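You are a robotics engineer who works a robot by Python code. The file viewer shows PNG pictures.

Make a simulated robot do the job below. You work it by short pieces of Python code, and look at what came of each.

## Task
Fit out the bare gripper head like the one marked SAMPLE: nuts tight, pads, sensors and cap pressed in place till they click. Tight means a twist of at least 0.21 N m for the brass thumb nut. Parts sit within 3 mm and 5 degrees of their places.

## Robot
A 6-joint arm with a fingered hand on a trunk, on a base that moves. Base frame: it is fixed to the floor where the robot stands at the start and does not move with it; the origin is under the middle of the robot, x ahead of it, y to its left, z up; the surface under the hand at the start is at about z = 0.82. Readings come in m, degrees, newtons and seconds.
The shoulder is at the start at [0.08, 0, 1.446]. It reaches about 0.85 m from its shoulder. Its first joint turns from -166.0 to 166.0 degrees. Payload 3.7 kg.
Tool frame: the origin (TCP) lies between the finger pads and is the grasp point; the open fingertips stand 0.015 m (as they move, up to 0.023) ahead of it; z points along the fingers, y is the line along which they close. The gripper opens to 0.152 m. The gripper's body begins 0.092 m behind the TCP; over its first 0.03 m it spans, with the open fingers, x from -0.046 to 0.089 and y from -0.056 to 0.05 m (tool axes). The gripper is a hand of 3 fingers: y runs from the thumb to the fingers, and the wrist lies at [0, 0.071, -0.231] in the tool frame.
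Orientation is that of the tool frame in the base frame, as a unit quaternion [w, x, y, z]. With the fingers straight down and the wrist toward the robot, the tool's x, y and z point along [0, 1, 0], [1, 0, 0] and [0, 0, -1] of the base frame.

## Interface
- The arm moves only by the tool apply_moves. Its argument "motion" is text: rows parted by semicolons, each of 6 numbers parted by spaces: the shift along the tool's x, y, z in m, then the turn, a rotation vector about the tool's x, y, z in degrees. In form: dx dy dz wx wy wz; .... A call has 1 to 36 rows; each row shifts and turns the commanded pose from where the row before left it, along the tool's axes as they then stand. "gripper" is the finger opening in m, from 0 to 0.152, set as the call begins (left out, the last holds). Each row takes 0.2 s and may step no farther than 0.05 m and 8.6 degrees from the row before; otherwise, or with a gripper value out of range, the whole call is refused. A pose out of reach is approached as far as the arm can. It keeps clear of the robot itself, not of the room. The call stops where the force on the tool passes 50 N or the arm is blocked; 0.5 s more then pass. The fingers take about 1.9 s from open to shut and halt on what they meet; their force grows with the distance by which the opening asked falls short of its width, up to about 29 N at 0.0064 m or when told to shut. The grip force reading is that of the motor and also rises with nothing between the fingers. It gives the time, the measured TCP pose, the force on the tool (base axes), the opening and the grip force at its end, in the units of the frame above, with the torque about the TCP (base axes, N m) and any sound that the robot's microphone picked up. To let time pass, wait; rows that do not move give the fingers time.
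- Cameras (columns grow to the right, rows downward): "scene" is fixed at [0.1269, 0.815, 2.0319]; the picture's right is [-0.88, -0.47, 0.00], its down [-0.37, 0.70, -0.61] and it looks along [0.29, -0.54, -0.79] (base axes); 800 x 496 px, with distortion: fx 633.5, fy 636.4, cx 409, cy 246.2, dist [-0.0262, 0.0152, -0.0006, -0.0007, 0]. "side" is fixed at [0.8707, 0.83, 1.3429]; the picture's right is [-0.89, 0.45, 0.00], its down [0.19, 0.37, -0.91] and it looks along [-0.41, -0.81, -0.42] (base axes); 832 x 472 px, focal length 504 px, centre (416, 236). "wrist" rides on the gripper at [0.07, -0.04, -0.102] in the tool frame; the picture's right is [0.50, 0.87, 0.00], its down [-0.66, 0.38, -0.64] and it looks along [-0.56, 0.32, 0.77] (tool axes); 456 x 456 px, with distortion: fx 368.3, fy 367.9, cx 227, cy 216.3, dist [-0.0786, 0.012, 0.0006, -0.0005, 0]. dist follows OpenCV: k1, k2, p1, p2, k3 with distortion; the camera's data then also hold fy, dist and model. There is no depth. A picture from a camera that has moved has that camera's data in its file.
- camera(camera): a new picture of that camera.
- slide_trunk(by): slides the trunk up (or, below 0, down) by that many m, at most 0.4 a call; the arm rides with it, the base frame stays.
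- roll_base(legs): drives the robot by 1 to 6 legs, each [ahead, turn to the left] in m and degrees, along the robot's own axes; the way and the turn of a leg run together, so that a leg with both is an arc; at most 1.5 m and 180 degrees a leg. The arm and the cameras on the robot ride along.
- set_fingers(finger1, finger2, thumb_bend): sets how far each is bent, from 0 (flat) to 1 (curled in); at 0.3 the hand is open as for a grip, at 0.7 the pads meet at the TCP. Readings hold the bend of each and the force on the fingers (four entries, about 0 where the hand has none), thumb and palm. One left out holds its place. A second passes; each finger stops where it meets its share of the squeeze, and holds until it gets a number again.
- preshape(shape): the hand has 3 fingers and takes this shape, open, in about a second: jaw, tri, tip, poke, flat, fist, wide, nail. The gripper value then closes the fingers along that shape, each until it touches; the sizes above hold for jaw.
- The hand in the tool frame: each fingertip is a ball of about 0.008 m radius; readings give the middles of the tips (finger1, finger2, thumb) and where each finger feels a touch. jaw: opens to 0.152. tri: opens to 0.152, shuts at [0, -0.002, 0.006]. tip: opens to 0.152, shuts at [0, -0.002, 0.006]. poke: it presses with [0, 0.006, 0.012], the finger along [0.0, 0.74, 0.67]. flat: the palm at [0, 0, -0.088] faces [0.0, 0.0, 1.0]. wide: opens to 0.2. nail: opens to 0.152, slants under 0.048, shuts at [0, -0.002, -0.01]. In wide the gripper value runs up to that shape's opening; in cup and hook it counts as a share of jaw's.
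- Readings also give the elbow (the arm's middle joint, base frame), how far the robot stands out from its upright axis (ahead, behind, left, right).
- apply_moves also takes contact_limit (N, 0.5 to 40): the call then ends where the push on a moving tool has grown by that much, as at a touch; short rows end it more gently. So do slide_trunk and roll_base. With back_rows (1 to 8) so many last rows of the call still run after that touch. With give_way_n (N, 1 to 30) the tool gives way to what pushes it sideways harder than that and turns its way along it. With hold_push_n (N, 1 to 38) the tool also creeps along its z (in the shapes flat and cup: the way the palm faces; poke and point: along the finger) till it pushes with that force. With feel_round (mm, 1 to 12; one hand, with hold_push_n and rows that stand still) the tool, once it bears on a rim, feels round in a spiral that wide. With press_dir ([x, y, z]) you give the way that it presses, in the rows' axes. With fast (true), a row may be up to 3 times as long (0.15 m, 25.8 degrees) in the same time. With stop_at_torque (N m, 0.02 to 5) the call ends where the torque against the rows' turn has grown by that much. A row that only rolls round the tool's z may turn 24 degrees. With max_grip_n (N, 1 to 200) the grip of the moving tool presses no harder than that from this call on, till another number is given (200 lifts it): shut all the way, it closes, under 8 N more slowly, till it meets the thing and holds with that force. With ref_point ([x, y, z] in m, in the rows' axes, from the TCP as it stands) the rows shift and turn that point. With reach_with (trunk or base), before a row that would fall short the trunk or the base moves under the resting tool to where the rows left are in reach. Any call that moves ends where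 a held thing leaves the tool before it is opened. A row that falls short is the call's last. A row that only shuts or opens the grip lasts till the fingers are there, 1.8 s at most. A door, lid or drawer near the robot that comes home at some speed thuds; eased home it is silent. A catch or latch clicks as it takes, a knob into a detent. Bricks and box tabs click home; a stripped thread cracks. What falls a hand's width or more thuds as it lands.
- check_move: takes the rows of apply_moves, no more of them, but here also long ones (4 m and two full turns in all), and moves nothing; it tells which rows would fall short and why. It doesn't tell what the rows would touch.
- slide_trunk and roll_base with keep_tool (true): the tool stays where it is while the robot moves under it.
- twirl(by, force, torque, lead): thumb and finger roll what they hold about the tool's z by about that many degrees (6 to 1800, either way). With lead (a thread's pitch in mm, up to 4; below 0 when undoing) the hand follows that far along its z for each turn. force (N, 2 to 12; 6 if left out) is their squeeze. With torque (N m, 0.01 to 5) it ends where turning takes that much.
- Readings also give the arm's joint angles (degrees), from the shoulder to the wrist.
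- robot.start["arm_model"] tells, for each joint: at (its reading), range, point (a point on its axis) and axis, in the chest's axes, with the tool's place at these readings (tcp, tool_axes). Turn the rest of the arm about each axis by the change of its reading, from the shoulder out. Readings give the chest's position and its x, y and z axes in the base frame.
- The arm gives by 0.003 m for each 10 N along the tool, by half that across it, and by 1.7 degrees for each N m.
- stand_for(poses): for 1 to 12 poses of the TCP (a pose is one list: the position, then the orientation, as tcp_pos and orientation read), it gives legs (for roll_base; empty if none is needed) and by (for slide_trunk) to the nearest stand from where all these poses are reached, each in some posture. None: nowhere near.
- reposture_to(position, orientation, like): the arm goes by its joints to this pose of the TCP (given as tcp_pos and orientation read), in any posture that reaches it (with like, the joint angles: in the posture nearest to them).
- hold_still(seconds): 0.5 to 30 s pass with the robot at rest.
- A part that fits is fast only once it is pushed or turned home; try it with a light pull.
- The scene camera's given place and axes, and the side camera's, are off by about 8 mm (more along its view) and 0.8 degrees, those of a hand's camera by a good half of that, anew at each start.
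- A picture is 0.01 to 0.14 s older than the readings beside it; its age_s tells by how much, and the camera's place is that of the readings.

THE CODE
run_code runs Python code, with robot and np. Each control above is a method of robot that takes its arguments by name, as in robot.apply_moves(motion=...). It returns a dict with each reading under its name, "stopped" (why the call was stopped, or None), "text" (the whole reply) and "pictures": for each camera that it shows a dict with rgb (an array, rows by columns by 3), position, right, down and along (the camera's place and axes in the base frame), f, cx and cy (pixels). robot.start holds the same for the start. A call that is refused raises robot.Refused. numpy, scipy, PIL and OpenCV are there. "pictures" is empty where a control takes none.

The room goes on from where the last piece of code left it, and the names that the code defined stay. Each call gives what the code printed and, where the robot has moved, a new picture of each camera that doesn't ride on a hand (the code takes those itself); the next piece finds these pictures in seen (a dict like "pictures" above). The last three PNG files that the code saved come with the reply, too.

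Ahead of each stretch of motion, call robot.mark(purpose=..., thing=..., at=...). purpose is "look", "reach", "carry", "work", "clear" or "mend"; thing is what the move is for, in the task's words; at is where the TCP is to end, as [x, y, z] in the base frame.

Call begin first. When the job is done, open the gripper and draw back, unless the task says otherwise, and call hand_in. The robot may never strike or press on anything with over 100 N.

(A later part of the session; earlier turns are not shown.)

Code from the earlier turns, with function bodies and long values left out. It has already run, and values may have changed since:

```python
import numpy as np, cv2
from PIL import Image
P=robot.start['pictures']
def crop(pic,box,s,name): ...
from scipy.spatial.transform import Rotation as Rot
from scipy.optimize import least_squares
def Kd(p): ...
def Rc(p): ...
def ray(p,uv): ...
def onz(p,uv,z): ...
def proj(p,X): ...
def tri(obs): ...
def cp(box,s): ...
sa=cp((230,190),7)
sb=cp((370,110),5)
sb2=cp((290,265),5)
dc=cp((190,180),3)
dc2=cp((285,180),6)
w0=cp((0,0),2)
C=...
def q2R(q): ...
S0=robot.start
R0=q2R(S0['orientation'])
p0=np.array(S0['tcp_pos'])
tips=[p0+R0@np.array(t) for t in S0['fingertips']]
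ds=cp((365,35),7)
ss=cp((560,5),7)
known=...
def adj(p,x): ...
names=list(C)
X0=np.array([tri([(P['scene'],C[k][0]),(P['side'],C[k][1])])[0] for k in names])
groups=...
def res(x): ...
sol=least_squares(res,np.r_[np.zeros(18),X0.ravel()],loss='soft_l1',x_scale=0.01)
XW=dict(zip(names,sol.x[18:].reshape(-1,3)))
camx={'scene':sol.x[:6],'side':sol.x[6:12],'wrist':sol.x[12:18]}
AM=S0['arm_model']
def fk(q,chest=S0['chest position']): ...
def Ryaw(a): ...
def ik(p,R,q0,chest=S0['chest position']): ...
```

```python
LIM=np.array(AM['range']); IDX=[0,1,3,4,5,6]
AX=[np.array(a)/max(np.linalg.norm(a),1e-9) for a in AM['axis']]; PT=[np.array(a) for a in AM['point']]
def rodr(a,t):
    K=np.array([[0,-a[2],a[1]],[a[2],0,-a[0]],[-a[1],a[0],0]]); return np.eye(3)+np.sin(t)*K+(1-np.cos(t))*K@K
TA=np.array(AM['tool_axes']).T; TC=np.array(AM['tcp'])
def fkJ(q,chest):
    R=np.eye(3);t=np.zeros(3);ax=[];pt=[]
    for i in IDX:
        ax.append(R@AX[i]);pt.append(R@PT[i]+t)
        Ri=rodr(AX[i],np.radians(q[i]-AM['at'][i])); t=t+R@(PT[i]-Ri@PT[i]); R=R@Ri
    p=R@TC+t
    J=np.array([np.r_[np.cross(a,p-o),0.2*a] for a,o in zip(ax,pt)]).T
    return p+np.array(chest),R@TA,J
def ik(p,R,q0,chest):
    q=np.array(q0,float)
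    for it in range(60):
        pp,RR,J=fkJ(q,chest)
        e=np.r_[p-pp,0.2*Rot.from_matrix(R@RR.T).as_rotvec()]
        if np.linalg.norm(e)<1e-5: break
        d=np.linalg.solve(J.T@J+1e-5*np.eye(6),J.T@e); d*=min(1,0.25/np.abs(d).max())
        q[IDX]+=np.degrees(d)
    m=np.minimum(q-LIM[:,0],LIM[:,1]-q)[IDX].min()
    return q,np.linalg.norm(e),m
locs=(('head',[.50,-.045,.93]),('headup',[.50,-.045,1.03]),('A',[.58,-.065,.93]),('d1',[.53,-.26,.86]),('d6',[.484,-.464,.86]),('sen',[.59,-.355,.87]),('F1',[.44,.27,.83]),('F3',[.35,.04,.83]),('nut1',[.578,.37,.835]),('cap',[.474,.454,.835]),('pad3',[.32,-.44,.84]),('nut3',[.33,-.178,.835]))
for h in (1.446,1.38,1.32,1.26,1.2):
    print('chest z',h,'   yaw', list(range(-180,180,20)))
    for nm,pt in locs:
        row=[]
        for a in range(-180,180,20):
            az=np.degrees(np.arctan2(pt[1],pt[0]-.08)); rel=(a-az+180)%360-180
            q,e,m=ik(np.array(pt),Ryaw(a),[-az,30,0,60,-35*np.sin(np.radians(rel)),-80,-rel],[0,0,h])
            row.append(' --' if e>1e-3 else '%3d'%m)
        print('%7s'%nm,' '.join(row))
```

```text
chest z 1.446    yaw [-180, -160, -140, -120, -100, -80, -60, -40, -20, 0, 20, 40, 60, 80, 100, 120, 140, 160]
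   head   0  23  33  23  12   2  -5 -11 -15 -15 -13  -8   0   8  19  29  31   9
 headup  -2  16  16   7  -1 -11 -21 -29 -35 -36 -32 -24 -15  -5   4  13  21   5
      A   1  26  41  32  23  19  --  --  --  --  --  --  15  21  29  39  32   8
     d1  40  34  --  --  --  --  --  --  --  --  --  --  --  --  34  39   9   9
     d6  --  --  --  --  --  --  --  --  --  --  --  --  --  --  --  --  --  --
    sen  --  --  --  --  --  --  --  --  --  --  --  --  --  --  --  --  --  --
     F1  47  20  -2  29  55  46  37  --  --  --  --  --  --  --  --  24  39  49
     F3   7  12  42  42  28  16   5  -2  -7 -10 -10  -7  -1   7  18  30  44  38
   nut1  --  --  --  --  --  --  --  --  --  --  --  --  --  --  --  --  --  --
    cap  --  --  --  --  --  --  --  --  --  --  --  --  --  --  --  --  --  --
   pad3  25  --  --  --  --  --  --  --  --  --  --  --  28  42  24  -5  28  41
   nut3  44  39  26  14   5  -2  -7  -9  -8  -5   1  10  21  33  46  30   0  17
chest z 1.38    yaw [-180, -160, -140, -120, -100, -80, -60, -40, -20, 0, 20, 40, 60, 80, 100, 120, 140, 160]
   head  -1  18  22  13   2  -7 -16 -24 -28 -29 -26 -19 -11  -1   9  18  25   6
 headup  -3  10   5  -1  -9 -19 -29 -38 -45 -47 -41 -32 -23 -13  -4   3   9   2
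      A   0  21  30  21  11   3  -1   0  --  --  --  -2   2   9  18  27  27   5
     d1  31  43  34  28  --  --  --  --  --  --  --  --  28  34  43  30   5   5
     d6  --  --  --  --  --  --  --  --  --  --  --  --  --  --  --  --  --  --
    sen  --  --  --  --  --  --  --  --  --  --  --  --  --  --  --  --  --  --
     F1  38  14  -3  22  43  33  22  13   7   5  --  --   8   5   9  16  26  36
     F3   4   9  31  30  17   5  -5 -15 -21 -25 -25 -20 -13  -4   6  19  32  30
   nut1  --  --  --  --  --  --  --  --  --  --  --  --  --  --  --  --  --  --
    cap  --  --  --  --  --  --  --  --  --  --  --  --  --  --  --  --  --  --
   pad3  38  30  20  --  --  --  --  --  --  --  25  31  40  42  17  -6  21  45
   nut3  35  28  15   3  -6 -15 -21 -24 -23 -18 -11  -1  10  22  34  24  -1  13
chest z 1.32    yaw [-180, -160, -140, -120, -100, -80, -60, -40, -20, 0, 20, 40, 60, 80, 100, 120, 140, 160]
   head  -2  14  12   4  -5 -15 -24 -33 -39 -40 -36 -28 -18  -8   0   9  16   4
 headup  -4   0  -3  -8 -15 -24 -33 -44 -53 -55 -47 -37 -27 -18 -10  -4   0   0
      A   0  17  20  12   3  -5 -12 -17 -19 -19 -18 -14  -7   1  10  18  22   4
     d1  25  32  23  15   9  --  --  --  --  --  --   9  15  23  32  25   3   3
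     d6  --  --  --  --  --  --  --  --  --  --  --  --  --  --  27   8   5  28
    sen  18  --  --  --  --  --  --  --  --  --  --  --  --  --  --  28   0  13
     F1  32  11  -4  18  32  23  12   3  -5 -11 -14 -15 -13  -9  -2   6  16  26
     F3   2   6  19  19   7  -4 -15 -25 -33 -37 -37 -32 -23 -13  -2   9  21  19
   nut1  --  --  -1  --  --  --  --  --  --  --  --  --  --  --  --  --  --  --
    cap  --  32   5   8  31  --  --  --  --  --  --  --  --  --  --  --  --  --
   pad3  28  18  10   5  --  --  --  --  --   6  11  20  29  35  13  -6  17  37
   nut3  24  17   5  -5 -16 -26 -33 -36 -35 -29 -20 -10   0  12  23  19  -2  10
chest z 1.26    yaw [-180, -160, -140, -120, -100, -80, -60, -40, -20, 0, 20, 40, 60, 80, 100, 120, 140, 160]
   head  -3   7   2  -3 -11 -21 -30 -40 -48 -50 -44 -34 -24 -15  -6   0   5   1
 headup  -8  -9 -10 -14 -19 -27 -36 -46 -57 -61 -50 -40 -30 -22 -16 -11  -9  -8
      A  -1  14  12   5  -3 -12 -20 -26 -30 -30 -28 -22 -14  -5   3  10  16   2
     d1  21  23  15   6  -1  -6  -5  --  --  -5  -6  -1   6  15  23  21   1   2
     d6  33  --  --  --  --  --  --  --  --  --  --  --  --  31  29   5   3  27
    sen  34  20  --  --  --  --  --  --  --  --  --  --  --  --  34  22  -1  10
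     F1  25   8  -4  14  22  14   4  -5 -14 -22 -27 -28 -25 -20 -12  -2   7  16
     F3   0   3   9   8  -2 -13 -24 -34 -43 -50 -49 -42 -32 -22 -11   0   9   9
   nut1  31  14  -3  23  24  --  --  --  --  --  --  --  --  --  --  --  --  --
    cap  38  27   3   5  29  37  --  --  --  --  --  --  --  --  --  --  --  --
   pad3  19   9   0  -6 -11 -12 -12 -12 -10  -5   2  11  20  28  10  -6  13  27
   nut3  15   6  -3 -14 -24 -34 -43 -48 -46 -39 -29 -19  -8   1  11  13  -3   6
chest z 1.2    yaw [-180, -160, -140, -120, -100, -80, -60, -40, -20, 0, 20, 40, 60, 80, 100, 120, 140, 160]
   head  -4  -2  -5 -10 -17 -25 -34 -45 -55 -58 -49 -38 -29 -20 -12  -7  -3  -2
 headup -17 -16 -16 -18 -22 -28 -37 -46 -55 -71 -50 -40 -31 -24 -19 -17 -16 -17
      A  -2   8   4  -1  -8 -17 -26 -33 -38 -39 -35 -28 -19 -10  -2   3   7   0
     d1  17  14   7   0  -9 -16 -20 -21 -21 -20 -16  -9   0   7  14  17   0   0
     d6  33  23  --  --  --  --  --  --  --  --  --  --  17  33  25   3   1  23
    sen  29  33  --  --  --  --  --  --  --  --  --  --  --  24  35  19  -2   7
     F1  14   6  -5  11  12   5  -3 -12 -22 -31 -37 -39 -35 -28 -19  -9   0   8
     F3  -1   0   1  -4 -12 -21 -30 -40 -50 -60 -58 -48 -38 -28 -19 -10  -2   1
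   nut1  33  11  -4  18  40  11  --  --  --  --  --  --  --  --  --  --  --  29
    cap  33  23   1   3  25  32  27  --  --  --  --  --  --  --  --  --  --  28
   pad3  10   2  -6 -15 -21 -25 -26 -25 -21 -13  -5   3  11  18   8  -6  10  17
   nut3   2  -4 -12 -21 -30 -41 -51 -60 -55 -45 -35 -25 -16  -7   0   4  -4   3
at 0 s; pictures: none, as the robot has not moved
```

```python
sc=adj(P['scene'],camx['scene']); sd=adj(P['side'],camx['side'])
for uv in ((633,161),(340,488),(450,63),(110,316)): print('table',onz(sc,uv,0.82))
for uv in ((937,131),(979,111),(1019,91)): print('F3',onz(sc,sb2(*uv),0.8316))
print('leg foot',onz(sc,(553,318),0.0),'base rim',onz(sc,(484,440),0.25),onz(sc,(560,357),0.25))
def marg(pt,a,b):
    az=np.degrees(np.arctan2(pt[1]-b[1],pt[0]-.08-b[0])); rel=(a-az+180)%360-180
    q,e,m=ik(np.array(pt),Ryaw(a),[-az,30,0,60,-35*np.sin(np.radians(rel)),-80,-rel],b)
    return -99 if e>1e-3 else min(m,q[3]-20)
locs=(('head',[.50,-.045,.93]),('headup',[.50,-.045,1.02]),('Aup',[.62,-.07,1.0]),('Bup',[.42,-.13,1.0]),('Cup',[.46,.07,1.0]),('d1',[.53,-.26,.85]),('d6',[.484,-.464,.85]),('sen',[.59,-.355,.865]),('F1',[.44,.27,.83]),('F3',[.35,.04,.83]),('nut1',[.578,.37,.83]),('cap',[.474,.454,.83]),('pad3',[.32,-.44,.84]),('nut3',[.33,-.178,.83]))
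for b in ([.06,0,1.38],[.1,0,1.38],[.1,0,1.42],[.14,0,1.42],[.1,-.1,1.44]):
    print('stand',b,'\n    yaw',' '.join('%3d'%a for a in range(60,300,15)))
    for nm,pt in locs:
        print('%7s'%nm,' '.join('%3d'%marg(pt,a,b) for a in range(60,300,15)).replace('-99',' --'))
```

```text
table [ 0.1513 -0.5383  0.82  ]
table [0.3925 0.5629 0.82  ]
table [ 0.7677 -0.6765  0.82  ]
table [1.0351 0.4918 0.82  ]
F3 [0.3475 0.049  0.8316]
F3 [0.3351 0.03   0.8316]
F3 [0.3235 0.0113 0.8316]
leg foot [ 0.2025 -0.5095  0.    ] base rim [0.2253 0.1316 0.25  ] [ 0.1238 -0.2237  0.25  ]
stand [0.06, 0, 1.38] 
    yaw  60  75  90 105 120 135 150 165 180 195 210 225 240 255 270 285
   head -16  -8   0   7  15  22  14   0   0  14  22  15   8   0  -8 -15
 headup -26 -19 -12  -5   0   4   7  -2  -2   8   4   0  -5 -11 -18 -26
    Aup -11  -4   2   9  15  20  11  -1   0  13  19  14   8   1  -5 -12
    Bup -19 -12  -5   0   5   7  -3   0   8   4  -1  -7 -14 -21 -29 -36
    Cup -37 -29 -21 -14  -7  -1   4   8   1  -5   5   7   2  -3  -9 -17
     d1  20  27  35  42  25   6  -3  16  33  39  31  23  16  11   7   5
     d6  --  --   7  17   2   5  16   5  --  --  --  --  --  --  --  --
    sen  --  --   5  19  24   2   4  26  18   2  --  --  --  --  --  --
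     F1 -10  -7  -3   1   8  15  24  32  40  26   8  -3  15  33  37  29
     F3 -16 -10  -2   6  16  26  24  23  10   0  23  24  26  20  10   1
   nut1  --  --  --  --  --  --  --  --  --   8  10   0  11  -7  --  --
    cap  --  --  --  --  --  --  --  --  --   8  18   6   2  19  10  --
   pad3  40  39  21   1   2  22  39  39  32  24  18  14  -2  --  --  --
   nut3  13  23  31  29  17  -5  11  29  30  25  16   6  -1  -9 -16 -21
stand [0.1, 0, 1.38] 
    yaw  60  75  90 105 120 135 150 165 180 195 210 225 240 255 270 285
   head -18 -10  -2   5  13  20  14   0   0  15  20  13   5  -3 -11 -19
 headup -28 -21 -14  -8  -2   1   5  -3  -2   4   1  -3  -8 -15 -21 -29
    Aup -16  -8  -1   5  11  16   9  -2   0  12  15  10   3  -3 -10 -17
    Bup -19 -12  -6   0   2   0  -6   0   2   1  -4 -11 -18 -25 -33 -40
    Cup -40 -32 -25 -17 -10  -4   1   5   3  -7   3   5   0  -5 -11 -18
     d1  17  25  33  37  21   2   0  19  36  34  26  18  11   4   0  -4
     d6   0  19  27  19  -3   9  30  23  11  --  --  --  --  --  --  --
    sen   3  21  31  37  18  -2   7  26  35  27  15  --  --  --  --  --
     F1 -15 -12  -8  -3   3  11  19  28  37  31  13  -6  10  29  38  29
     F3 -18 -12  -4   3  13  23  21  20  18  -4  19  20  21  21  10   1
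   nut1  --  --  --  --  --  --  --   9  22  29  12  -4  18  27  19   2
    cap  --  --  --  --  --  --  --  --  13  24  30  10  -3  19  28  20
   pad3  40  33  15  -4   8  27  43  35  28  20  14   9   7  -5  --  --
   nut3  17  27  27  25   8   0  22  26  28  20  10   1  -6 -13 -19 -24
stand [0.1, 0, 1.42] 
    yaw  60  75  90 105 120 135 150 165 180 195 210 225 240 255 270 285
   head -12  -4   3  12  20  28  17   0   1  18  28  20  11   3  -5 -13
 headup -24 -17  -9  -2   4  10  10  -1  -1  11   9   3  -2 -10 -17 -25
    Aup -11  -3   3  10  17  23  12  -2   0  15  22  16   9   1  -5 -12
    Bup -14  -6   0   8   8   6  -6   5   7   9   2  -5 -13 -21 -28 -36
    Cup -35 -28 -20 -12  -4   2  10  10   5  -7   7  10   9   1  -5 -13
     d1  24  32  40  42  24   4   1  22  40  41  33  25  18  12   8   7
     d6  --  --   8  16  -2  13  13  --  --  --  --  --  --  --  --  --
    sen  --  --  16  25  21  -1   9  28  21   9  --  --  --  --  --  --
     F1  -5  -3   0   4  10  18  26  35  44  35  15  -6  12  33  45  36
     F3 -10  -4   2  10  19  30  30  29  21  -3  27  29  30  27  17   8
   nut1  --  --  --  --  --  --  --  --  --   9  16  -3  14   5  --  --
    cap  --  --  --  --  --  --  --  --  --  --  12  15  -2  16   8  --
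   pad3  46  37  18  -3  10  31  48  42  35  27  16  --  --  --  --  --
   nut3  23  34  35  33  10   1  26  35  37  27  17   8   0  -6 -11 -15
stand [0.14, 0, 1.42] 
    yaw  60  75  90 105 120 135 150 165 180 195 210 225 240 255 270 285
   head -14  -6   2  11  20  21  16   0   3  20  22  18   9   0  -8 -16
 headup -26 -19 -11  -4   2   7   5  -2   0   6   7   1  -5 -13 -20 -28
    Aup -14  -7   0   7  14  20  10  -3   1  15  18  12   5  -2  -9 -17
    Bup -14  -6   2   4   2   0  -4   1   2   5  -1  -9 -17 -25 -33 -40
    Cup -39 -31 -23 -15  -7   0   6   4   2  -6   2   4   6   1  -6 -14
     d1  23  31  40  38  19   0   6  26  43  37  28  20  12   6   1  -2
     d6   0  18  26  16  -7  17  25  17  -2  --  --  --  --  --  --  --
    sen  14  27  34  35  15  -6  12  32  35  28  17  --  --  --  --  --
     F1  -9  -8  -4   0   6  13  21  30  40  41  22   0   6  27  45  38
     F3 -11  -6   0   6  14  24  28  27  26  -1  26  26  27  27  17   8
   nut1  --  --  --  --  --  --  --   6  20  27  18  -6  15  28  21   9
    cap  --  --  --  --  --  --  --  --  -6  17  25  19  -6  16  25  18
   pad3  49  31  11  -4  17  36  47  39  31  24  19   4  --  --  --  --
   nut3  28  34  32  23  -4  17  32  33  31  20  11   3  -4 -10 -14 -17
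stand [0.1, -0.1, 1.44] 
    yaw  60  75  90 105 120 135 150 165 180 195 210 225 240 255 270 285
   head -18 -11  -3   5  14  22  31  21   4  -1  16  31  25  16   7   0
 headup -31 -23 -16  -8   0   6  13  14   1  -3  10  15   8   1  -5 -13
    Aup -14  -8   0   6  14  21  25  11  -4   3  18  24  17  10   3  -4
    Bup -25 -17  -8   0   8   7   5   0   0   5   7   8   0  -8 -16 -24
    Cup -38 -31 -24 -16  -8   0   7  14  20   8  -6   5  19  15   8   0
     d1  16  24  33  42  40  21   0   6  27  45  39  31  22  14   8   3
     d6  28  36  41  29   7   0  23  43  38  31  21   4  --  --  --  --
    sen  16  27  36  42  32  11  -5  17  37  40  34  25  12  --  --  --
     F1  --  --  --  --  --   5  21  30  37  43  31   8   0  24  44  39
     F3 -12  -9  -4   1   8  17  27  37  39  36  10   3  30  38  40  29
   nut1  --  --  --  --  --  --  --  --  --  --  --  --  --  --  --  --
    cap  --  --  --  --  --  --  --  --  --  --  --  --  --  --  --  --
   pad3  42  44  25   3   3  25  44  41  32  23  15   9   3   0  -3  -4
   nut3  11  19  30  35  33  32  -1  22  33  34  33  23  13   5   0  -6
at 0 s; pictures: none, as the robot has not moved
```

```python
def marg1(pt,a,b):
    az=np.degrees(np.arctan2(pt[1]-b[1],pt[0]-.08-b[0])); rel=(a-az)
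    q,e,m=ik(np.array(pt),Ryaw(a),[-az,30,0,60,-35*np.sin(np.radians(rel)),-80,-rel],b)
    return -99 if e>1e-3 else min(m,q[3]-20)
need=(('A',[.575,-.063,.96],78.4,1.48),('B',[.45,-.10,.96],138.4,1.48),('C',[.478,.026,.96],198.4,1.48),('F2',[.45,.137,.83],79,1.48),('F3',[.34,.04,.83],147.5,1.48),('F1',[.44,.27,.83],208.7,1.44),('d6',[.484,-.464,.85],100,1.39),('sen',[.59,-.355,.865],105,1.39),('Ai',[.544,-.057,.97],115,1.39),('Ci',[.488,0,.97],115,1.39),('Bi',[.47,-.08,.97],115,1.39),('Bo',[.44,-.11,.97],150,1.39),('Ao',[.587,-.066,.97],150,1.39))
print(' '*14,' '.join('%4s'%n[0] for n in need))
for bx in (0,.05,.1,.14):
    for by in (0,-.04,-.08,-.12):
        print('%6.2f %6.2f '%(bx,by),' '.join('%4d'%marg1(n[1],n[2],[bx,by,n[3]]) for n in need))
```

```text
A    B    C   F2   F3   F1   d6  sen   Ai   Ci   Bi   Bo   Ao
  0.00   0.00    20   23  -26    3   53    5  -99  -99   16    7   12    4   15
  0.00  -0.04    18   30  -19  -99   49   12  -99  -99   14    5    9    9   19
  0.00  -0.08    17   35  -12  -99   44   19   20  -99   11    3    6   15   23
  0.00  -0.12    12   32   -5  -99   40   11   34   14    9    1    3   18   28
  0.05   0.00    12   21  -25   14   46   11   -3    6   12    4    9    1   13
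  0.05  -0.04     9   29  -17   16   45   18   27   24    9    1    6    8   17
  0.05  -0.08     7   33   -9   -7   39   24   36   34    6   -1    2   13   22
  0.05  -0.12     5   30   -2  -99   35   30   38   41    4   -3    0   14   24
  0.10   0.00     7   19  -25    8   39   19   27   35    8    0    8   -1   11
  0.10  -0.04     4   25  -15    8   39   25   27   40    5   -2    4    5   16
  0.10  -0.08     1   25   -6   10   33   30   29   42    2   -5    0    5   21
  0.10  -0.12    -1   26    1    7   28   35   32   40    0   -8   -3    6   19
  0.14   0.00     5   17  -25    4   35   26   20   32    7   -1    7   -4   10
  0.14  -0.04     1   20  -13    4   32   31   21   35    3   -5    3    0   15
  0.14  -0.08    -2   20   -2    5   26   35   23   38    0   -9   -1    0   18
  0.14  -0.12    -5   21    6    8   22   40   26   38   -3  -12   -6    0   16
at 0 s; pictures: none, as the robot has not moved
```

```python
from scipy.spatial.transform import Slerp
from PIL import ImageDraw
ST={'r':S0}; LOG=[]; PICS={}
def cur():
    r=ST['r']; return np.array(r['tcp_pos'],float),q2R(r['orientation'])
def yawof(R): return np.degrees(np.arctan2(R[1,1],R[0,1]))%360
def tilt(R): return np.degrees(np.arccos(min(1,-R[2,2])))
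def show(r,full=False):
    if 'tcp_pos' in r: ST['r']=r
    LOG.append({k:v for k,v in r.items() if k!='pictures'})
    R=q2R(r['orientation'])
    if full: print(r['text']); return r
    print('t',r['time_s'],'p',r['tcp_pos'],'yaw %.2f tilt %.2f'%(yawof(R),tilt(R)),'F',r['ft_force'],'T',r['torque'],'w',r['width'],'g',r['finger_force'],'stop',r['stopped'])
    ex=[k for k in r if k not in S0]
    if ex: print('   ',{k:r[k] for k in ex})
    return r
def rows_from(poses,p,R):
    out=[]
    for pp,RR in poses:
        d=R.T@(pp-p); w=np.degrees(Rot.from_matrix(R.T@RR).as_rotvec())
        out.append(' '.join('%.5f'%v for v in d)+' '+' '.join('%.3f'%v for v in w)); p,R=pp,RR
    return ';'.join(out)
def path(wps,p,R,step=0.035,astep=7.0,rad=0.03,nmin=2):
    # wps: list of (pos,yaw); corners rounded, eased
    y0=yawof(R); y0=y0-360 if y0>300 else y0
    W=[np.r_[p,y0]]+[np.r_[w[0],w[1]] for w in wps]
    pts=[W[0]]
    for i in range(1,len(W)-1):
        a,b,c=W[i-1],W[i],W[i+1]
        fa=min(.5,rad/max(1e-6,np.linalg.norm((b-a)[:3])));fc=min(.5,rad/max(1e-6,np.linalg.norm((c-b)[:3])))
        A=b+(a-b)*fa;Cc=b+(c-b)*fc
        for t in np.linspace(0,1,9): pts.append((1-t)**2*A+2*t*(1-t)*b+t*t*Cc)
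    pts.append(W[-1]); pts=np.array(pts); d=np.diff(pts,axis=0)
    L=np.r_[0,np.cumsum(np.maximum(np.linalg.norm(d[:,:3],axis=1)/step,np.abs(d[:,3])/astep)+1e-9)]
    n=int(max(nmin,np.ceil(L[-1])+2)); 
    v=np.ones(n)
    if n>=5: v[[0,-1]]=.33; v[[1,-2]]=.7
    elif n>=3: v[[0,-1]]=.55
    s=np.cumsum(v)/v.sum()*L[-1]
    Q=np.array([np.interp(s,L,pts[:,j]) for j in range(4)]).T
    E=Rot.from_matrix(R@Ryaw(y0).T).as_rotvec()
    return [(q[:3],Rot.from_rotvec(E*(1-si/L[-1])).as_matrix()@Ryaw(q[3])) for q,si in zip(Q,s)]
def minmarg(poses):
    q=np.array(ST['r']['joint angles']);ms=[]
    for pp,RR in poses:
        q,e,m=ik(pp,RR,q,ST['r']['chest position']); ms.append(-99 if e>1e-3 else round(min(m,q[3]-15)))
    return ms
def go(wps,step=0.035,astep=7.0,rad=0.03,nmin=2,dry=False,**kw):
    p,R=cur(); ps=path(wps,p,R,step,astep,rad,nmin); m=rows_from(ps,p,R); ms=minmarg(ps)
    if dry or min(ms)<0:
        print('margins',ms); print(robot.check_move(motion=m)['text'])
        if dry: return
        raise RuntimeError('reach')
    return show(robot.apply_moves(motion=m,**kw))
def snap(name):
    r=robot.camera(camera='wrist'); pic=dict(r['pictures']['wrist'])
    if 'tcp_pos' in r: ST['r']=r
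    pic['tcp'],pic['R']=cur(); pic['tips']=np.array(ST['r']['fingertips']); PICS[name]=pic; return pic
def view(pic,box=None,s=2,name='a.png',marks=None,grid=None,gain=1.0):
    h,w=pic['rgb'].shape[:2]; box=box or (0,0,w,h); box=tuple(int(b) for b in box)
    a=np.clip(pic['rgb'].astype(float)*gain,0,255).astype(np.uint8)
    im=Image.fromarray(a).crop(box); im=im.resize((im.width*s,im.height*s),Image.BICUBIC); d=ImageDraw.Draw(im)
    g=grid or (50 if s<=2 else 20 if s<=5 else 10)
    f=lambda u,v:((u-box[0]+.5)*s-.5,(v-box[1]+.5)*s-.5)
    for u in range(-(-box[0]//g)*g,box[2],g): x=f(u,0)[0]; d.line([x,0,x,6],fill='yellow'); d.text((x+2,6),str(u),fill='yellow')
    for v in range(-(-box[1]//g)*g,box[3],g): y=f(0,v)[1]; d.line([0,y,6,y],fill='yellow'); d.text((8,y-5),str(v),fill='yellow')
    for m in (marks if marks is not None else []):
        m=np.atleast_2d(m)
        if len(m)==1:
            x,y=f(*m[0]); d.line([x-5,y,x+5,y],fill=(0,255,0)); d.line([x,y-5,x,y+5],fill=(0,255,0))
        else:
            for u,v in m: x,y=f(u,v); d.ellipse([x-.8,y-.8,x+.8,y+.8],fill=(255,0,255))
    if name: im.save(name)
    return im
go([([.40,-.465,.995],75),([.484,-.464,.995],105)],dry=True)
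print(robot.camera(camera='wrist').keys())
```

```text
margins [2, 4, 7, 10, 13, 16, 19, 23, 26, 30, 34, 37, 39, 37, 33, 28, 24, 22]
every row is in reach
fingertips at the last pose, as now bent (base frame): [[0.402, -0.442, 0.989], [0.543, -0.404, 0.989], [0.505, -0.545, 0.989]]
dict_keys(['stopped', 'text', 'taken', 'pictures'])
at 0 s; pictures: scene, side
```

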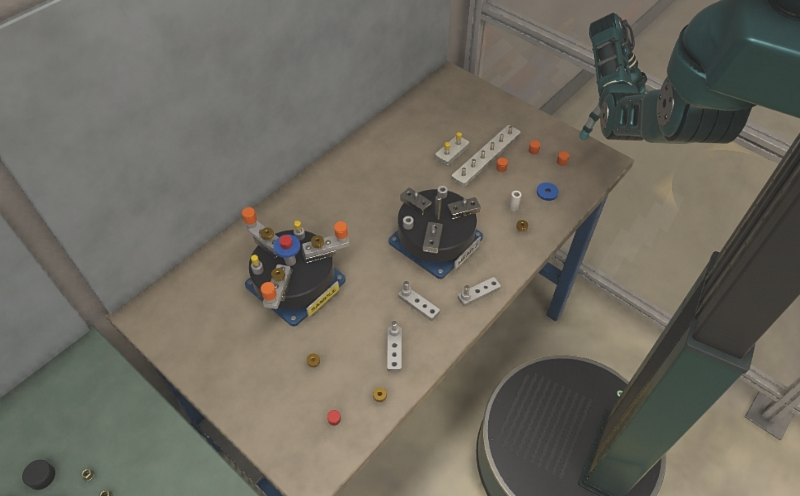

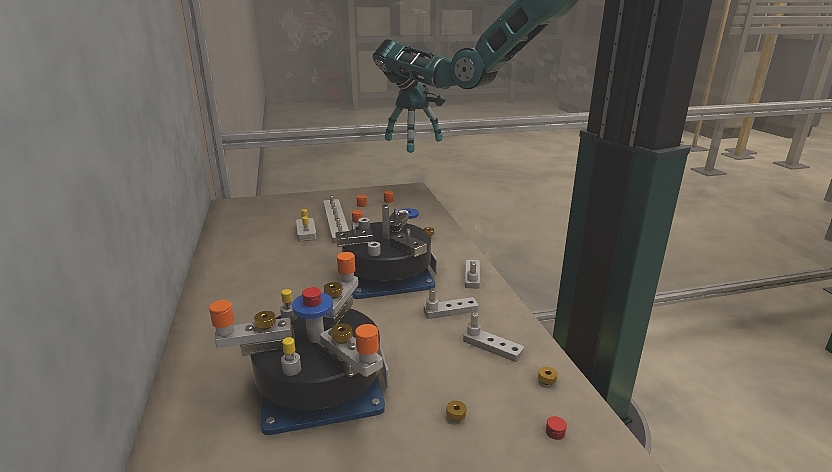

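```python
pic=dict(P['wrist']); pic['tcp'],pic['R']=p0,R0; pic['tips']=np.array(S0['fingertips']); PICS['w0']=pic
robot.mark(purpose='reach',thing='dowel',at=[.484,-.464,.85])
go([([.385,-.465,.99],65)],gripper=0.09)
snap('w1')
r=go([([.484,-.464,.993],105)],gripper=0.024)
snap('w2'); print(r['text'])
view(PICS['w1'],name='a.png',gain=1.3); view(PICS['w2'],name='b.png',gain=1.3)
for k in ('w0','w1','w2'):
    p=PICS[k]; print(k,p['R'].T@(p['position']-p['tcp']),np.degrees(Rot.from_matrix(p['R'].T@Rc(p)).as_rotvec()))
```

```text
t 2.8 p [0.384, -0.4649, 0.9896] yaw 64.93 tilt 0.34 F [0.4, 0.2, -0.8] T [-0.05, 0.01, -0.01] w 0.091 g 0.1 stop None
    {"joints allow a turn about the tool's z of": [30.0, -50.0]}
t 4.9 p [0.4841, -0.464, 0.9952] yaw 104.93 tilt 0.11 F [-0.7, -0.3, -0.1] T [0.0, 0.01, -0.03] w 0.0228 g 0.0 stop None
    {"joints allow a turn about the tool's z of": [10.0, -20.0]}
time_s: 4.9
tcp_pos: [0.4841, -0.464, 0.9952]
orientation: [0.001, -0.13, 0.992, 0.0]
ft_force: [-0.7, -0.3, -0.1]
torque: [0.0, 0.01, -0.03]
width: 0.0228
finger_force: 0.0
shape: jaw
bend: [0.64, 0.64, 0.64]
finger forces: [0.0, 0.0, 0.1, 0.1, 0.0, 0.0]
fingertips: [[0.0173, 0.0093, 0.0054], [-0.0174, 0.0097, 0.0055], [-0.0002, -0.0198, 0.0055]]
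joint angles: [45.7, 52.0, 0.0, 37.2, -22.5, -55.0, -143.4]
elbow: [0.2859, -0.2068, 1.2647]
joints allow a turn about the tool's z of: [10.0, -20.0]
trunk travel left (down, up): [-0.806, 0.034]
robot x, y, heading: [0.002, -0.0005, 0.1]
stands out: [0.538, 0.268, 0.304, 0.544]
chest position: [-0.0007, -0.0007, 1.4458]
chest axes: [[1.0, 0.0, 0.0], [0.0, 1.0, 0.0002], [0.0, -0.0002, 1.0]]
w0 [ 0.0712 -0.0417 -0.1032] [-36.2463 -20.9639  57.3678]
w1 [ 0.0702 -0.0415 -0.1033] [-36.3413 -20.8571  57.4536]
w2 [ 0.0696 -0.0389 -0.1009] [-36.1766 -20.9142  57.3876]
at 5 s; pictures: scene, side, a.png, b.png
```

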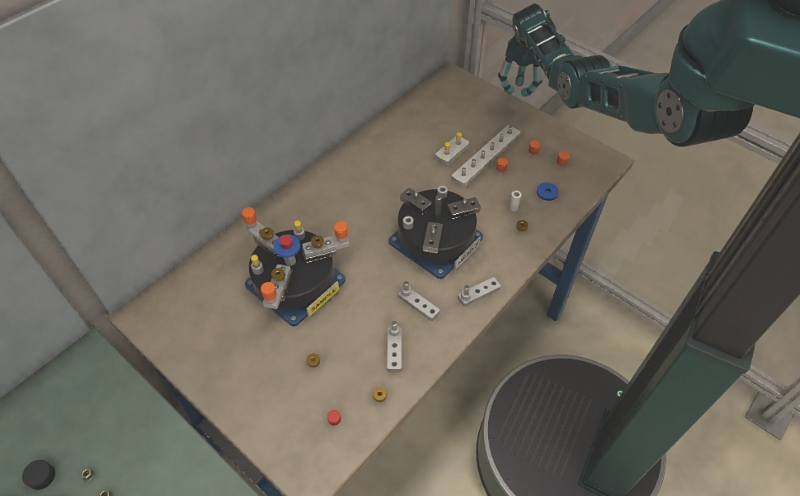

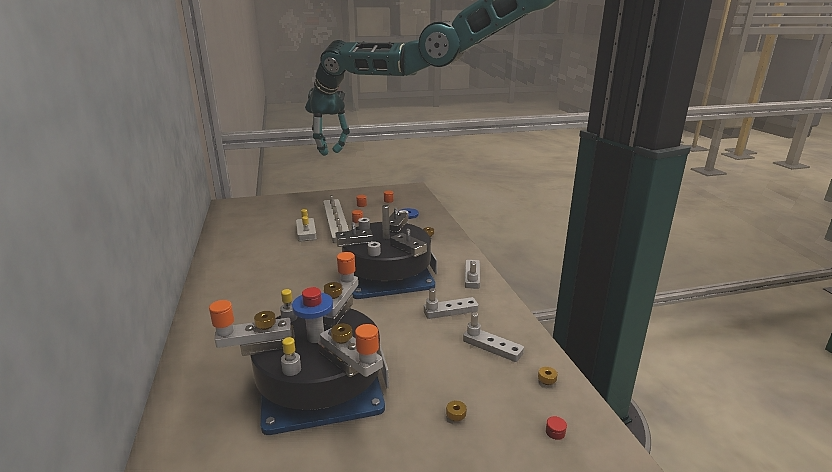

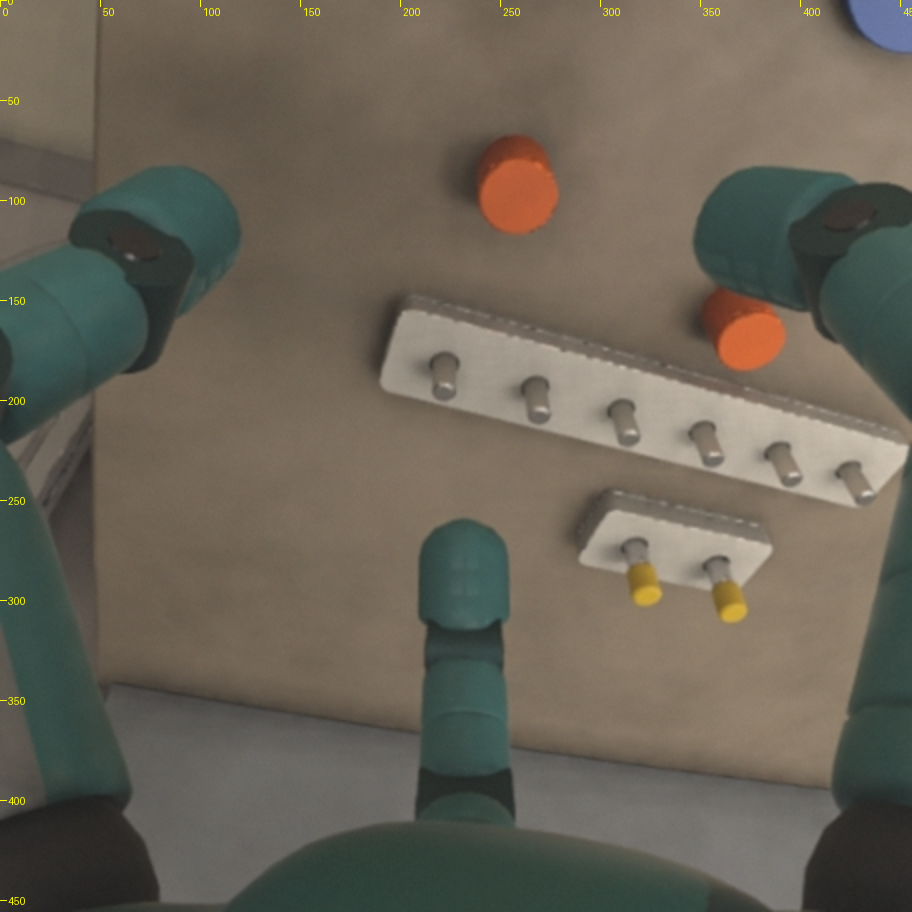

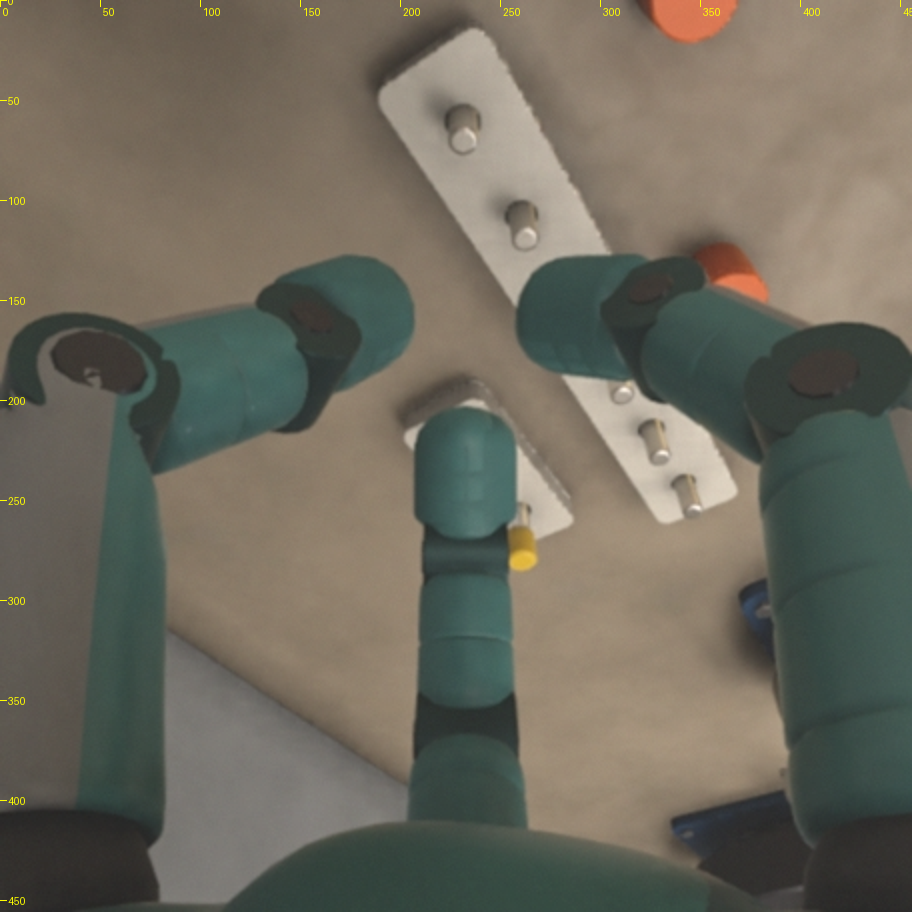

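```python
view(seen['side'],(295,85,365,165),11,'a.png',gain=1.3)
view(PICS['w1'],(180,135,456,325),4,'b.png',gain=1.3)
view(PICS['w2'],(180,0,400,295),4,'c.png',gain=1.2)
for l in LOG:
    pp,RR,_=fkJ(l['joint angles'],l['chest position']); print(pp,l['tcp_pos'],yawof(RR),tilt(RR))
```

```text
[ 0.3828 -0.4657  0.99  ] [0.384, -0.4649, 0.9896] 64.97864251729294 0.3943747965308709
[ 0.4835 -0.464   0.9943] [0.4841, -0.464, 0.9952] 105.05344200645652 0.1623600175942433
at 5 s; pictures: a.png, b.png, c.png
```

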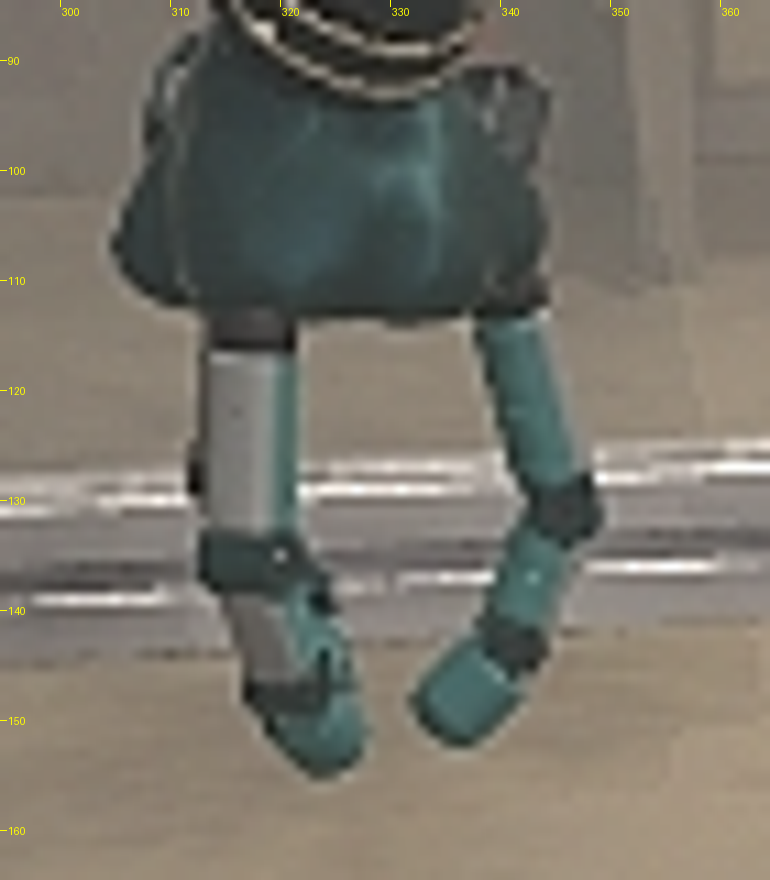

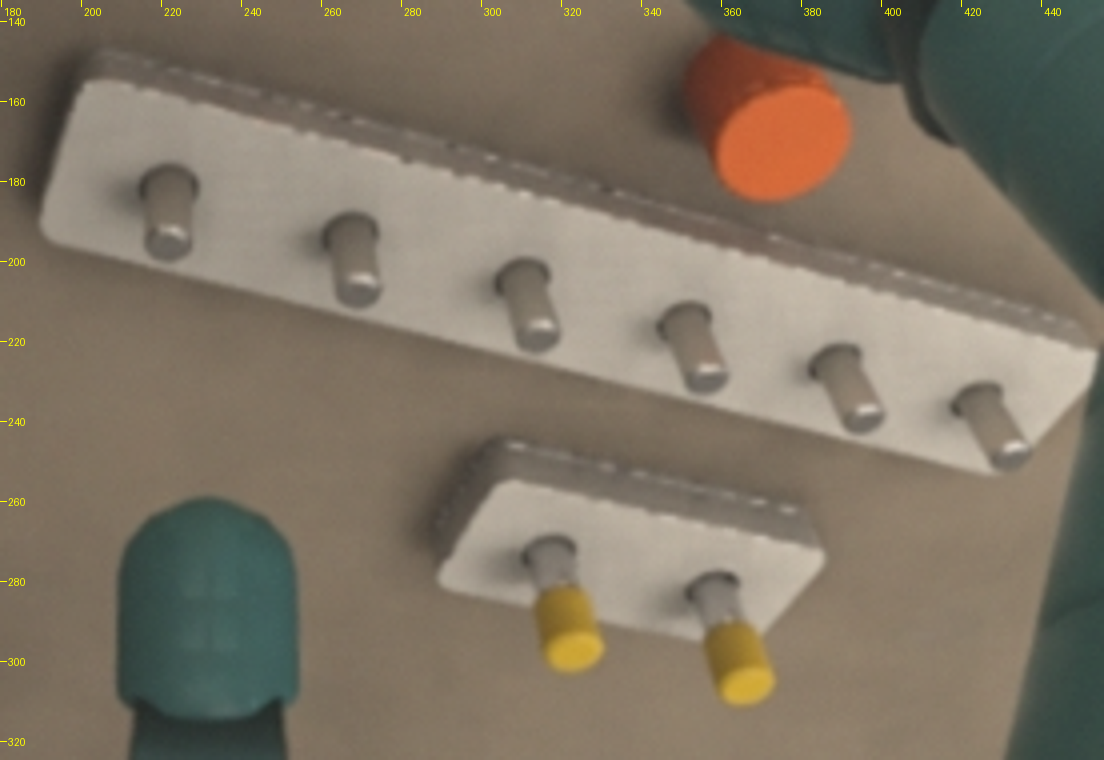

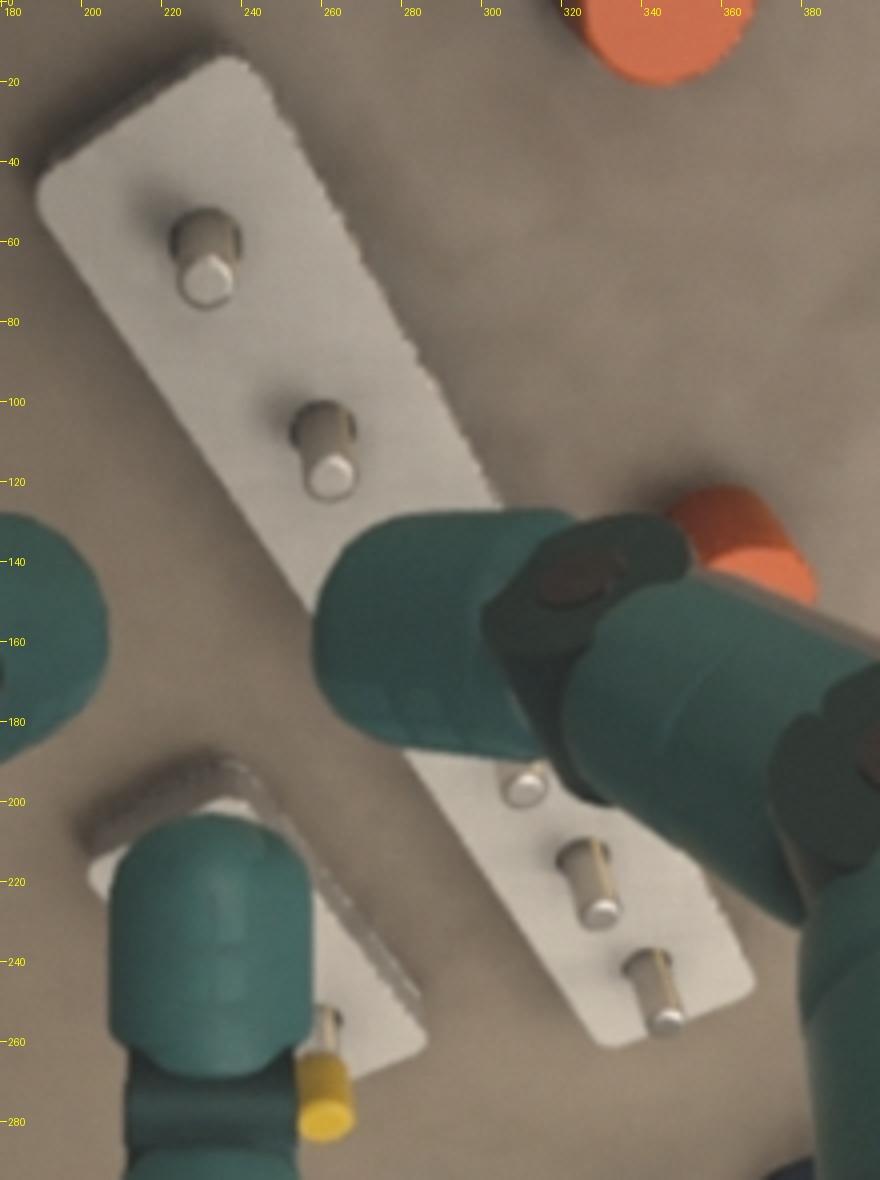

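```python
# nominal hand-eye from mean of readings / given data
TN=np.array([.07,-.04,-.102])
RN=Rot.from_rotvec(np.mean([Rot.from_matrix(PICS[k]['R'].T@Rc(PICS[k])).as_rotvec() for k in PICS],axis=0)).as_matrix()
print(RN.T)
def snap(name):
    r=robot.camera(camera='wrist'); pic=dict(r['pictures']['wrist'])
    pic['tcp'],pic['R']=cur(); pic['tips']=np.array(ST['r']['fingertips']); pic['rd']=dict(LOG[-1]); PICS[name]=pic; return pic
PICS['w0']['rd']={k:v for k,v in S0.items() if k!='pictures'}; PICS['w1']['rd']=LOG[0]; PICS['w2']['rd']=LOG[1]
def fused(pic):
    R2=Rc(pic)@RN.T; pf,Rf,_=fkJ(pic['rd']['joint angles'],pic['rd']['chest position'])
    R=Rot.from_matrix([pic['R'],R2,Rf]).mean().as_matrix()
    p2=np.array(pic['position'])-R@TN
    return (pic['tcp']+p2+pf)/3,R
HE=camx['wrist'].copy()
def wcam(pic,he=None,dx=None):
    he=HE if he is None else he
    if 'fz' not in pic: pic['fz']=fused(pic)
    p,R=pic['fz']
    dx=pic.get('dx',np.zeros(6)) if dx is None else dx
    p=p+dx[:3];R=Rot.from_rotvec(dx[3:]).as_matrix()@R
    q={k:pic[k] for k in ('f','fy','cx','cy','dist','rgb')}
    q['position']=p+R@(TN+RN@he[:3]); q['right'],q['down'],q['along']=(R@RN@Rot.from_rotvec(he[3:]).as_matrix()).T
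    q['tcp'],q['R']=p,R
    return q
def tcam(pic,he=None):   # camera in tool frame
    he=HE if he is None else he
    q={k:pic[k] for k in ('f','fy','cx','cy','dist','rgb')}
    q['position']=TN+RN@he[:3]; q['right'],q['down'],q['along']=(RN@Rot.from_rotvec(he[3:]).as_matrix()).T
    return q
OBS={}
def add(pn,f,d,sg=0.5):
    for k,uv in d.items(): OBS[(pn,k)]=(np.array(f(*uv)),sg)
for k in names:
    if k.startswith('stud'): continue
    OBS[('scene',k)]=(np.array(C[k][0]),0.6); OBS[('side',k)]=(np.array(C[k][1]),0.6)
idn=lambda u,v:(u,v)
add('w0',w0,{'pad3':(694,214),'pad2':(843,320)},0.7)
add('w1',cp((180,135),4),{'d6':(168,244),'d5':(358,291),'d4':(537,336),'d3':(706,378),'d2':(864,418),'d1':(1012,456),'h6':(169,189),'h5':(351,237),'h4':(523,280),'h3':(685,324),'h2':(835,364),'h1':(978,402),'sen1':(574,651),'sen2':(747,686),'pad1':(784,143)})
add('w1',w0,{'pad2':(519,196)},0.7)
add('w2',cp((180,0),4),{'d6':(207,281),'d5':(331,476),'d3':(524,789),'d2':(601,914),'d1':(667,1022),'h6':(205,242),'h5':(323,433),'h2':(583,861),'h1':(647,968),'sen2':(326,1120)})
groups=[g for g in groups if 'd1' not in g]+[['d%d'%i for i in range(1,7)],['h%d'%i for i in range(1,7)]]
VERT=[('d%d'%i,'h%d'%i) for i in range(1,7)]
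TOBS=[]   # (pic, uv, point in tool frame, sigma)
ZP={'F1a':(0.831,0.004)}
from scipy.sparse import lil_matrix
def fastproj(c,X):
    Y=(X-c['position'])@np.array([c['right'],c['down'],c['along']]).T
    x=Y[:,0]/Y[:,2];y=Y[:,1]/Y[:,2];r2=x*x+y*y;k1,k2,p1,p2,k3=c.get('dist',np.zeros(5));f=1+k1*r2+k2*r2*r2
    return np.c_[c['f']*(x*f+2*p1*x*y+p2*(r2+2*x*x))+c['cx'],c.get('fy',c['f'])*(y*f+p1*(r2+2*y*y)+2*p2*x*y)+c['cy']]
def BA(verbose=True):
    global HE,sc,sd
    pn=sorted({a for a,b in OBS if a not in('scene','side')}); nm=sorted({b for a,b in OBS})
    for k in nm:
        if k not in XW:
            o=[(wcam(PICS[a]) if a in PICS else {'scene':sc,'side':sd}[a],uv) for (a,b),(uv,s) in OBS.items() if b==k]
            g=[XW[j][2] for gg in groups if k in gg for j in gg if j in XW]
            XW[k]=onz(*o[0],g[0]) if g else tri(o)[0] if len(o)>1 else onz(*o[0],0.85)
    ix={k:i for i,k in enumerate(nm)}; n0=18+6*len(pn)
    by={a:([ix[b] for (aa,b) in OBS if aa==a],np.array([v[0] for (aa,b),v in OBS.items() if aa==a]),np.array([v[1] for (aa,b),v in OBS.items() if aa==a])) for a in pn+['scene','side']}
    sg=np.array([.006,.006,.012]+[np.radians(.6)]*3); sp=np.array([.0005]*3+[np.radians(.06)]*3)
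    def cams(x):
        cs={'scene':adj(P['scene'],x[:6]),'side':adj(P['side'],x[6:12])}
        for i,a in enumerate(pn): cs[a]=wcam(PICS[a],x[12:18],x[18+6*i:24+6*i])
        return cs
    def res(x):
        cs=cams(x);X=x[n0:].reshape(-1,3);r=[]
        for a,(i,uv,s) in by.items(): r.append(((fastproj(cs[a],X[i])-uv)/s[:,None]).ravel())
        for c,uv,Y in known:
            if c!='wrist': r.append((fastproj(cs[c],Y[None])[0]-uv)/0.8)
        tc=tcam(PICS['w0'],x[12:18])
        for uv,Y,s in TOBS: r.append((fastproj(tc,np.array(Y)[None])[0]-uv)/s)
        r+=[x[:6]/sg,x[6:12]/sg,x[12:18]/(sg*.55),(x[18:n0].reshape(-1,6)/sp).ravel()]
        for g in groups:
            z=X[[ix[k] for k in g if k in ix],2]
            if len(z)>1: r.append((z-z.mean())/0.0002)
        for a,b in VERT:
            if a in ix and b in ix: r.append((X[ix[a],:2]-X[ix[b],:2])/0.0003)
        for k,(z,s) in ZP.items(): r.append([(X[ix[k],2]-z)/s])
        return np.concatenate(r)
    x0=np.r_[camx['scene'],camx['side'],HE,np.concatenate([PICS[a].get('dx',np.zeros(6)) for a in pn]),np.concatenate([XW[k] for k in nm])]
    s=least_squares(res,x0,loss='soft_l1',x_scale=0.01,max_nfev=30); x=s.x
    camx['scene'],camx['side'],HE=x[:6].copy(),x[6:12].copy(),x[12:18].copy()
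    sc=adj(P['scene'],camx['scene']); sd=adj(P['side'],camx['side'])
    for i,a in enumerate(pn): PICS[a]['dx']=x[18+6*i:24+6*i].copy()
    XW.update(dict(zip(nm,x[n0:].reshape(-1,3).copy())))
    cov=np.linalg.inv(s.jac.T@s.jac); sdv=np.sqrt(np.diag(cov))
    if verbose:
        print('cost',s.cost,'HE',HE,'sd',sdv[12:18],'cam in tool',TN+RN@HE[:3])
        cs=cams(x)
        for (a,b),(uv,sg_) in OBS.items():
            e=fastproj(cs[a],XW[b][None])[0]-uv
            if np.linalg.norm(e)>2.5*sg_: print('  outlier',a,b,e)
    return dict(zip(nm,sdv[n0:].reshape(-1,3)))
sdX=BA()
for k in ['d%d'%i for i in range(1,7)]+['h6','h1','sen1','sen2','pad1','pad2','pad3','post','Ao','F1a']: print(k,XW[k],sdX[k])
pic=PICS['w2']; tc=tcam(pic)
def circ(c,r,n=40,ax=np.array([0,0,1.])):
    ax=ax/np.linalg.norm(ax); u=np.cross(ax,[1,0.01,0]);u/=np.linalg.norm(u);v=np.cross(ax,u);t=np.linspace(0,2*np.pi,n,endpoint=False)
    return np.array(c)+r*(np.outer(np.cos(t),u)+np.outer(np.sin(t),v))
mk=[proj(tc,circ(t,.008,ax=t-tc['position'])) for t in pic['tips']]+[proj(tc,[0,0,z]) for z in (0,.006,.02,.04,.14)]+[proj(wcam(pic),circ(XW['d6'],.005))]
view(pic,(130,40,340,280),4,'a.png',marks=mk,gain=1.2)
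```

```text
[[ 0.5007  0.8656  0.    ]
 [-0.6628  0.3834 -0.6432]
 [-0.5568  0.3221  0.7657]]
cost 13.502563758431604 HE [-0.0009  0.0031 -0.0017 -0.0011 -0.0018  0.0013] sd [0.0015 0.002  0.002  0.0049 0.0042 0.004 ] cam in tool [ 0.0684 -0.0401 -0.1053]
d1 [ 0.5284 -0.2584  0.8548] [0.0013 0.0013 0.0019]
d2 [ 0.5194 -0.2993  0.8547] [0.0013 0.0011 0.002 ]
d3 [ 0.5103 -0.34    0.8547] [0.0012 0.001  0.002 ]
d4 [ 0.5011 -0.3808  0.8548] [0.0012 0.001  0.002 ]
d5 [ 0.4923 -0.4212  0.8547] [0.0011 0.001  0.002 ]
d6 [ 0.4833 -0.4618  0.8548] [0.0011 0.0011 0.0019]
h6 [ 0.4832 -0.4619  0.8356] [0.0012 0.0011 0.002 ]
h1 [ 0.5285 -0.2585  0.8356] [0.0013 0.0013 0.002 ]
sen1 [ 0.5885 -0.353   0.8699] [0.0017 0.0013 0.002 ]
sen2 [ 0.5992 -0.3044  0.8699] [0.0017 0.0014 0.002 ]
pad1 [ 0.4539 -0.3388  0.8457] [0.0011 0.0009 0.0019]
pad2 [ 0.4024 -0.4416  0.8457] [0.0009 0.0009 0.0019]
pad3 [ 0.3208 -0.4388  0.8457] [0.0009 0.001  0.0019]
post [ 0.4983 -0.0428  0.9725] [0.0018 0.0032 0.0024]
Ao [ 0.5861 -0.0638  0.9214] [0.002  0.0029 0.0018]
F1a [0.4449 0.2592 0.8322] [0.0024 0.0037 0.0022]
at 5 s; pictures: a.png
```

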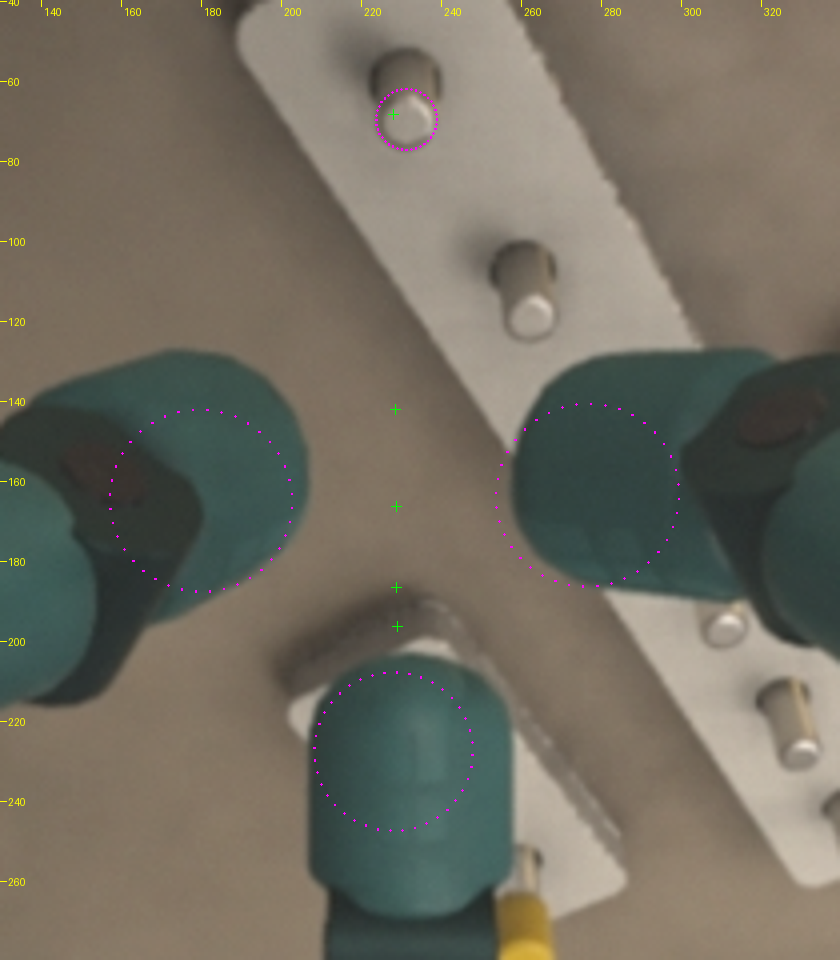

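```python
def tipv(a,r=.0223,z=.004): return [r*np.cos(np.radians(a)),r*np.sin(np.radians(a)),z]
TOBS[:]=[(np.array([177.5,157]),tipv(-90),1.5),(np.array([287.5,157]),tipv(30),1.5),(np.array([232.5,228.7]),tipv(150),1.5)]
sdX=BA(); print(XW['d6'])
r=show(robot.slide_trunk(by=-0.112))
pic=snap('w3'); c=wcam(pic); print(c['tcp'],r['chest position'])
view(pic,name='a.png',gain=1.2)
view(pic,(170,90,380,300),5,'b.png',marks=[proj(c,circ(XW[k],.005)) for k in ('d6','d5','d4')],gain=1.2)
```

```text
cost 15.287535386781215 HE [-0.0024  0.0062 -0.0033  0.0033  0.0005 -0.    ] sd [0.0006 0.0008 0.0013 0.0045 0.0037 0.0037] cam in tool [ 0.0665 -0.0408 -0.1085]
[ 0.4845 -0.4624  0.8557]
t 6.7 p [0.4842, -0.4643, 0.8829] yaw 104.82 tilt 0.16 F [0.1, -0.1, -0.3] T [0.02, 0.0, -0.02] w 0.0228 g 0.0 stop None
[ 0.4842 -0.4643  0.8828] [-0.0007, -0.0005, 1.3327]
at 7 s; pictures: scene, side, a.png, b.png
```

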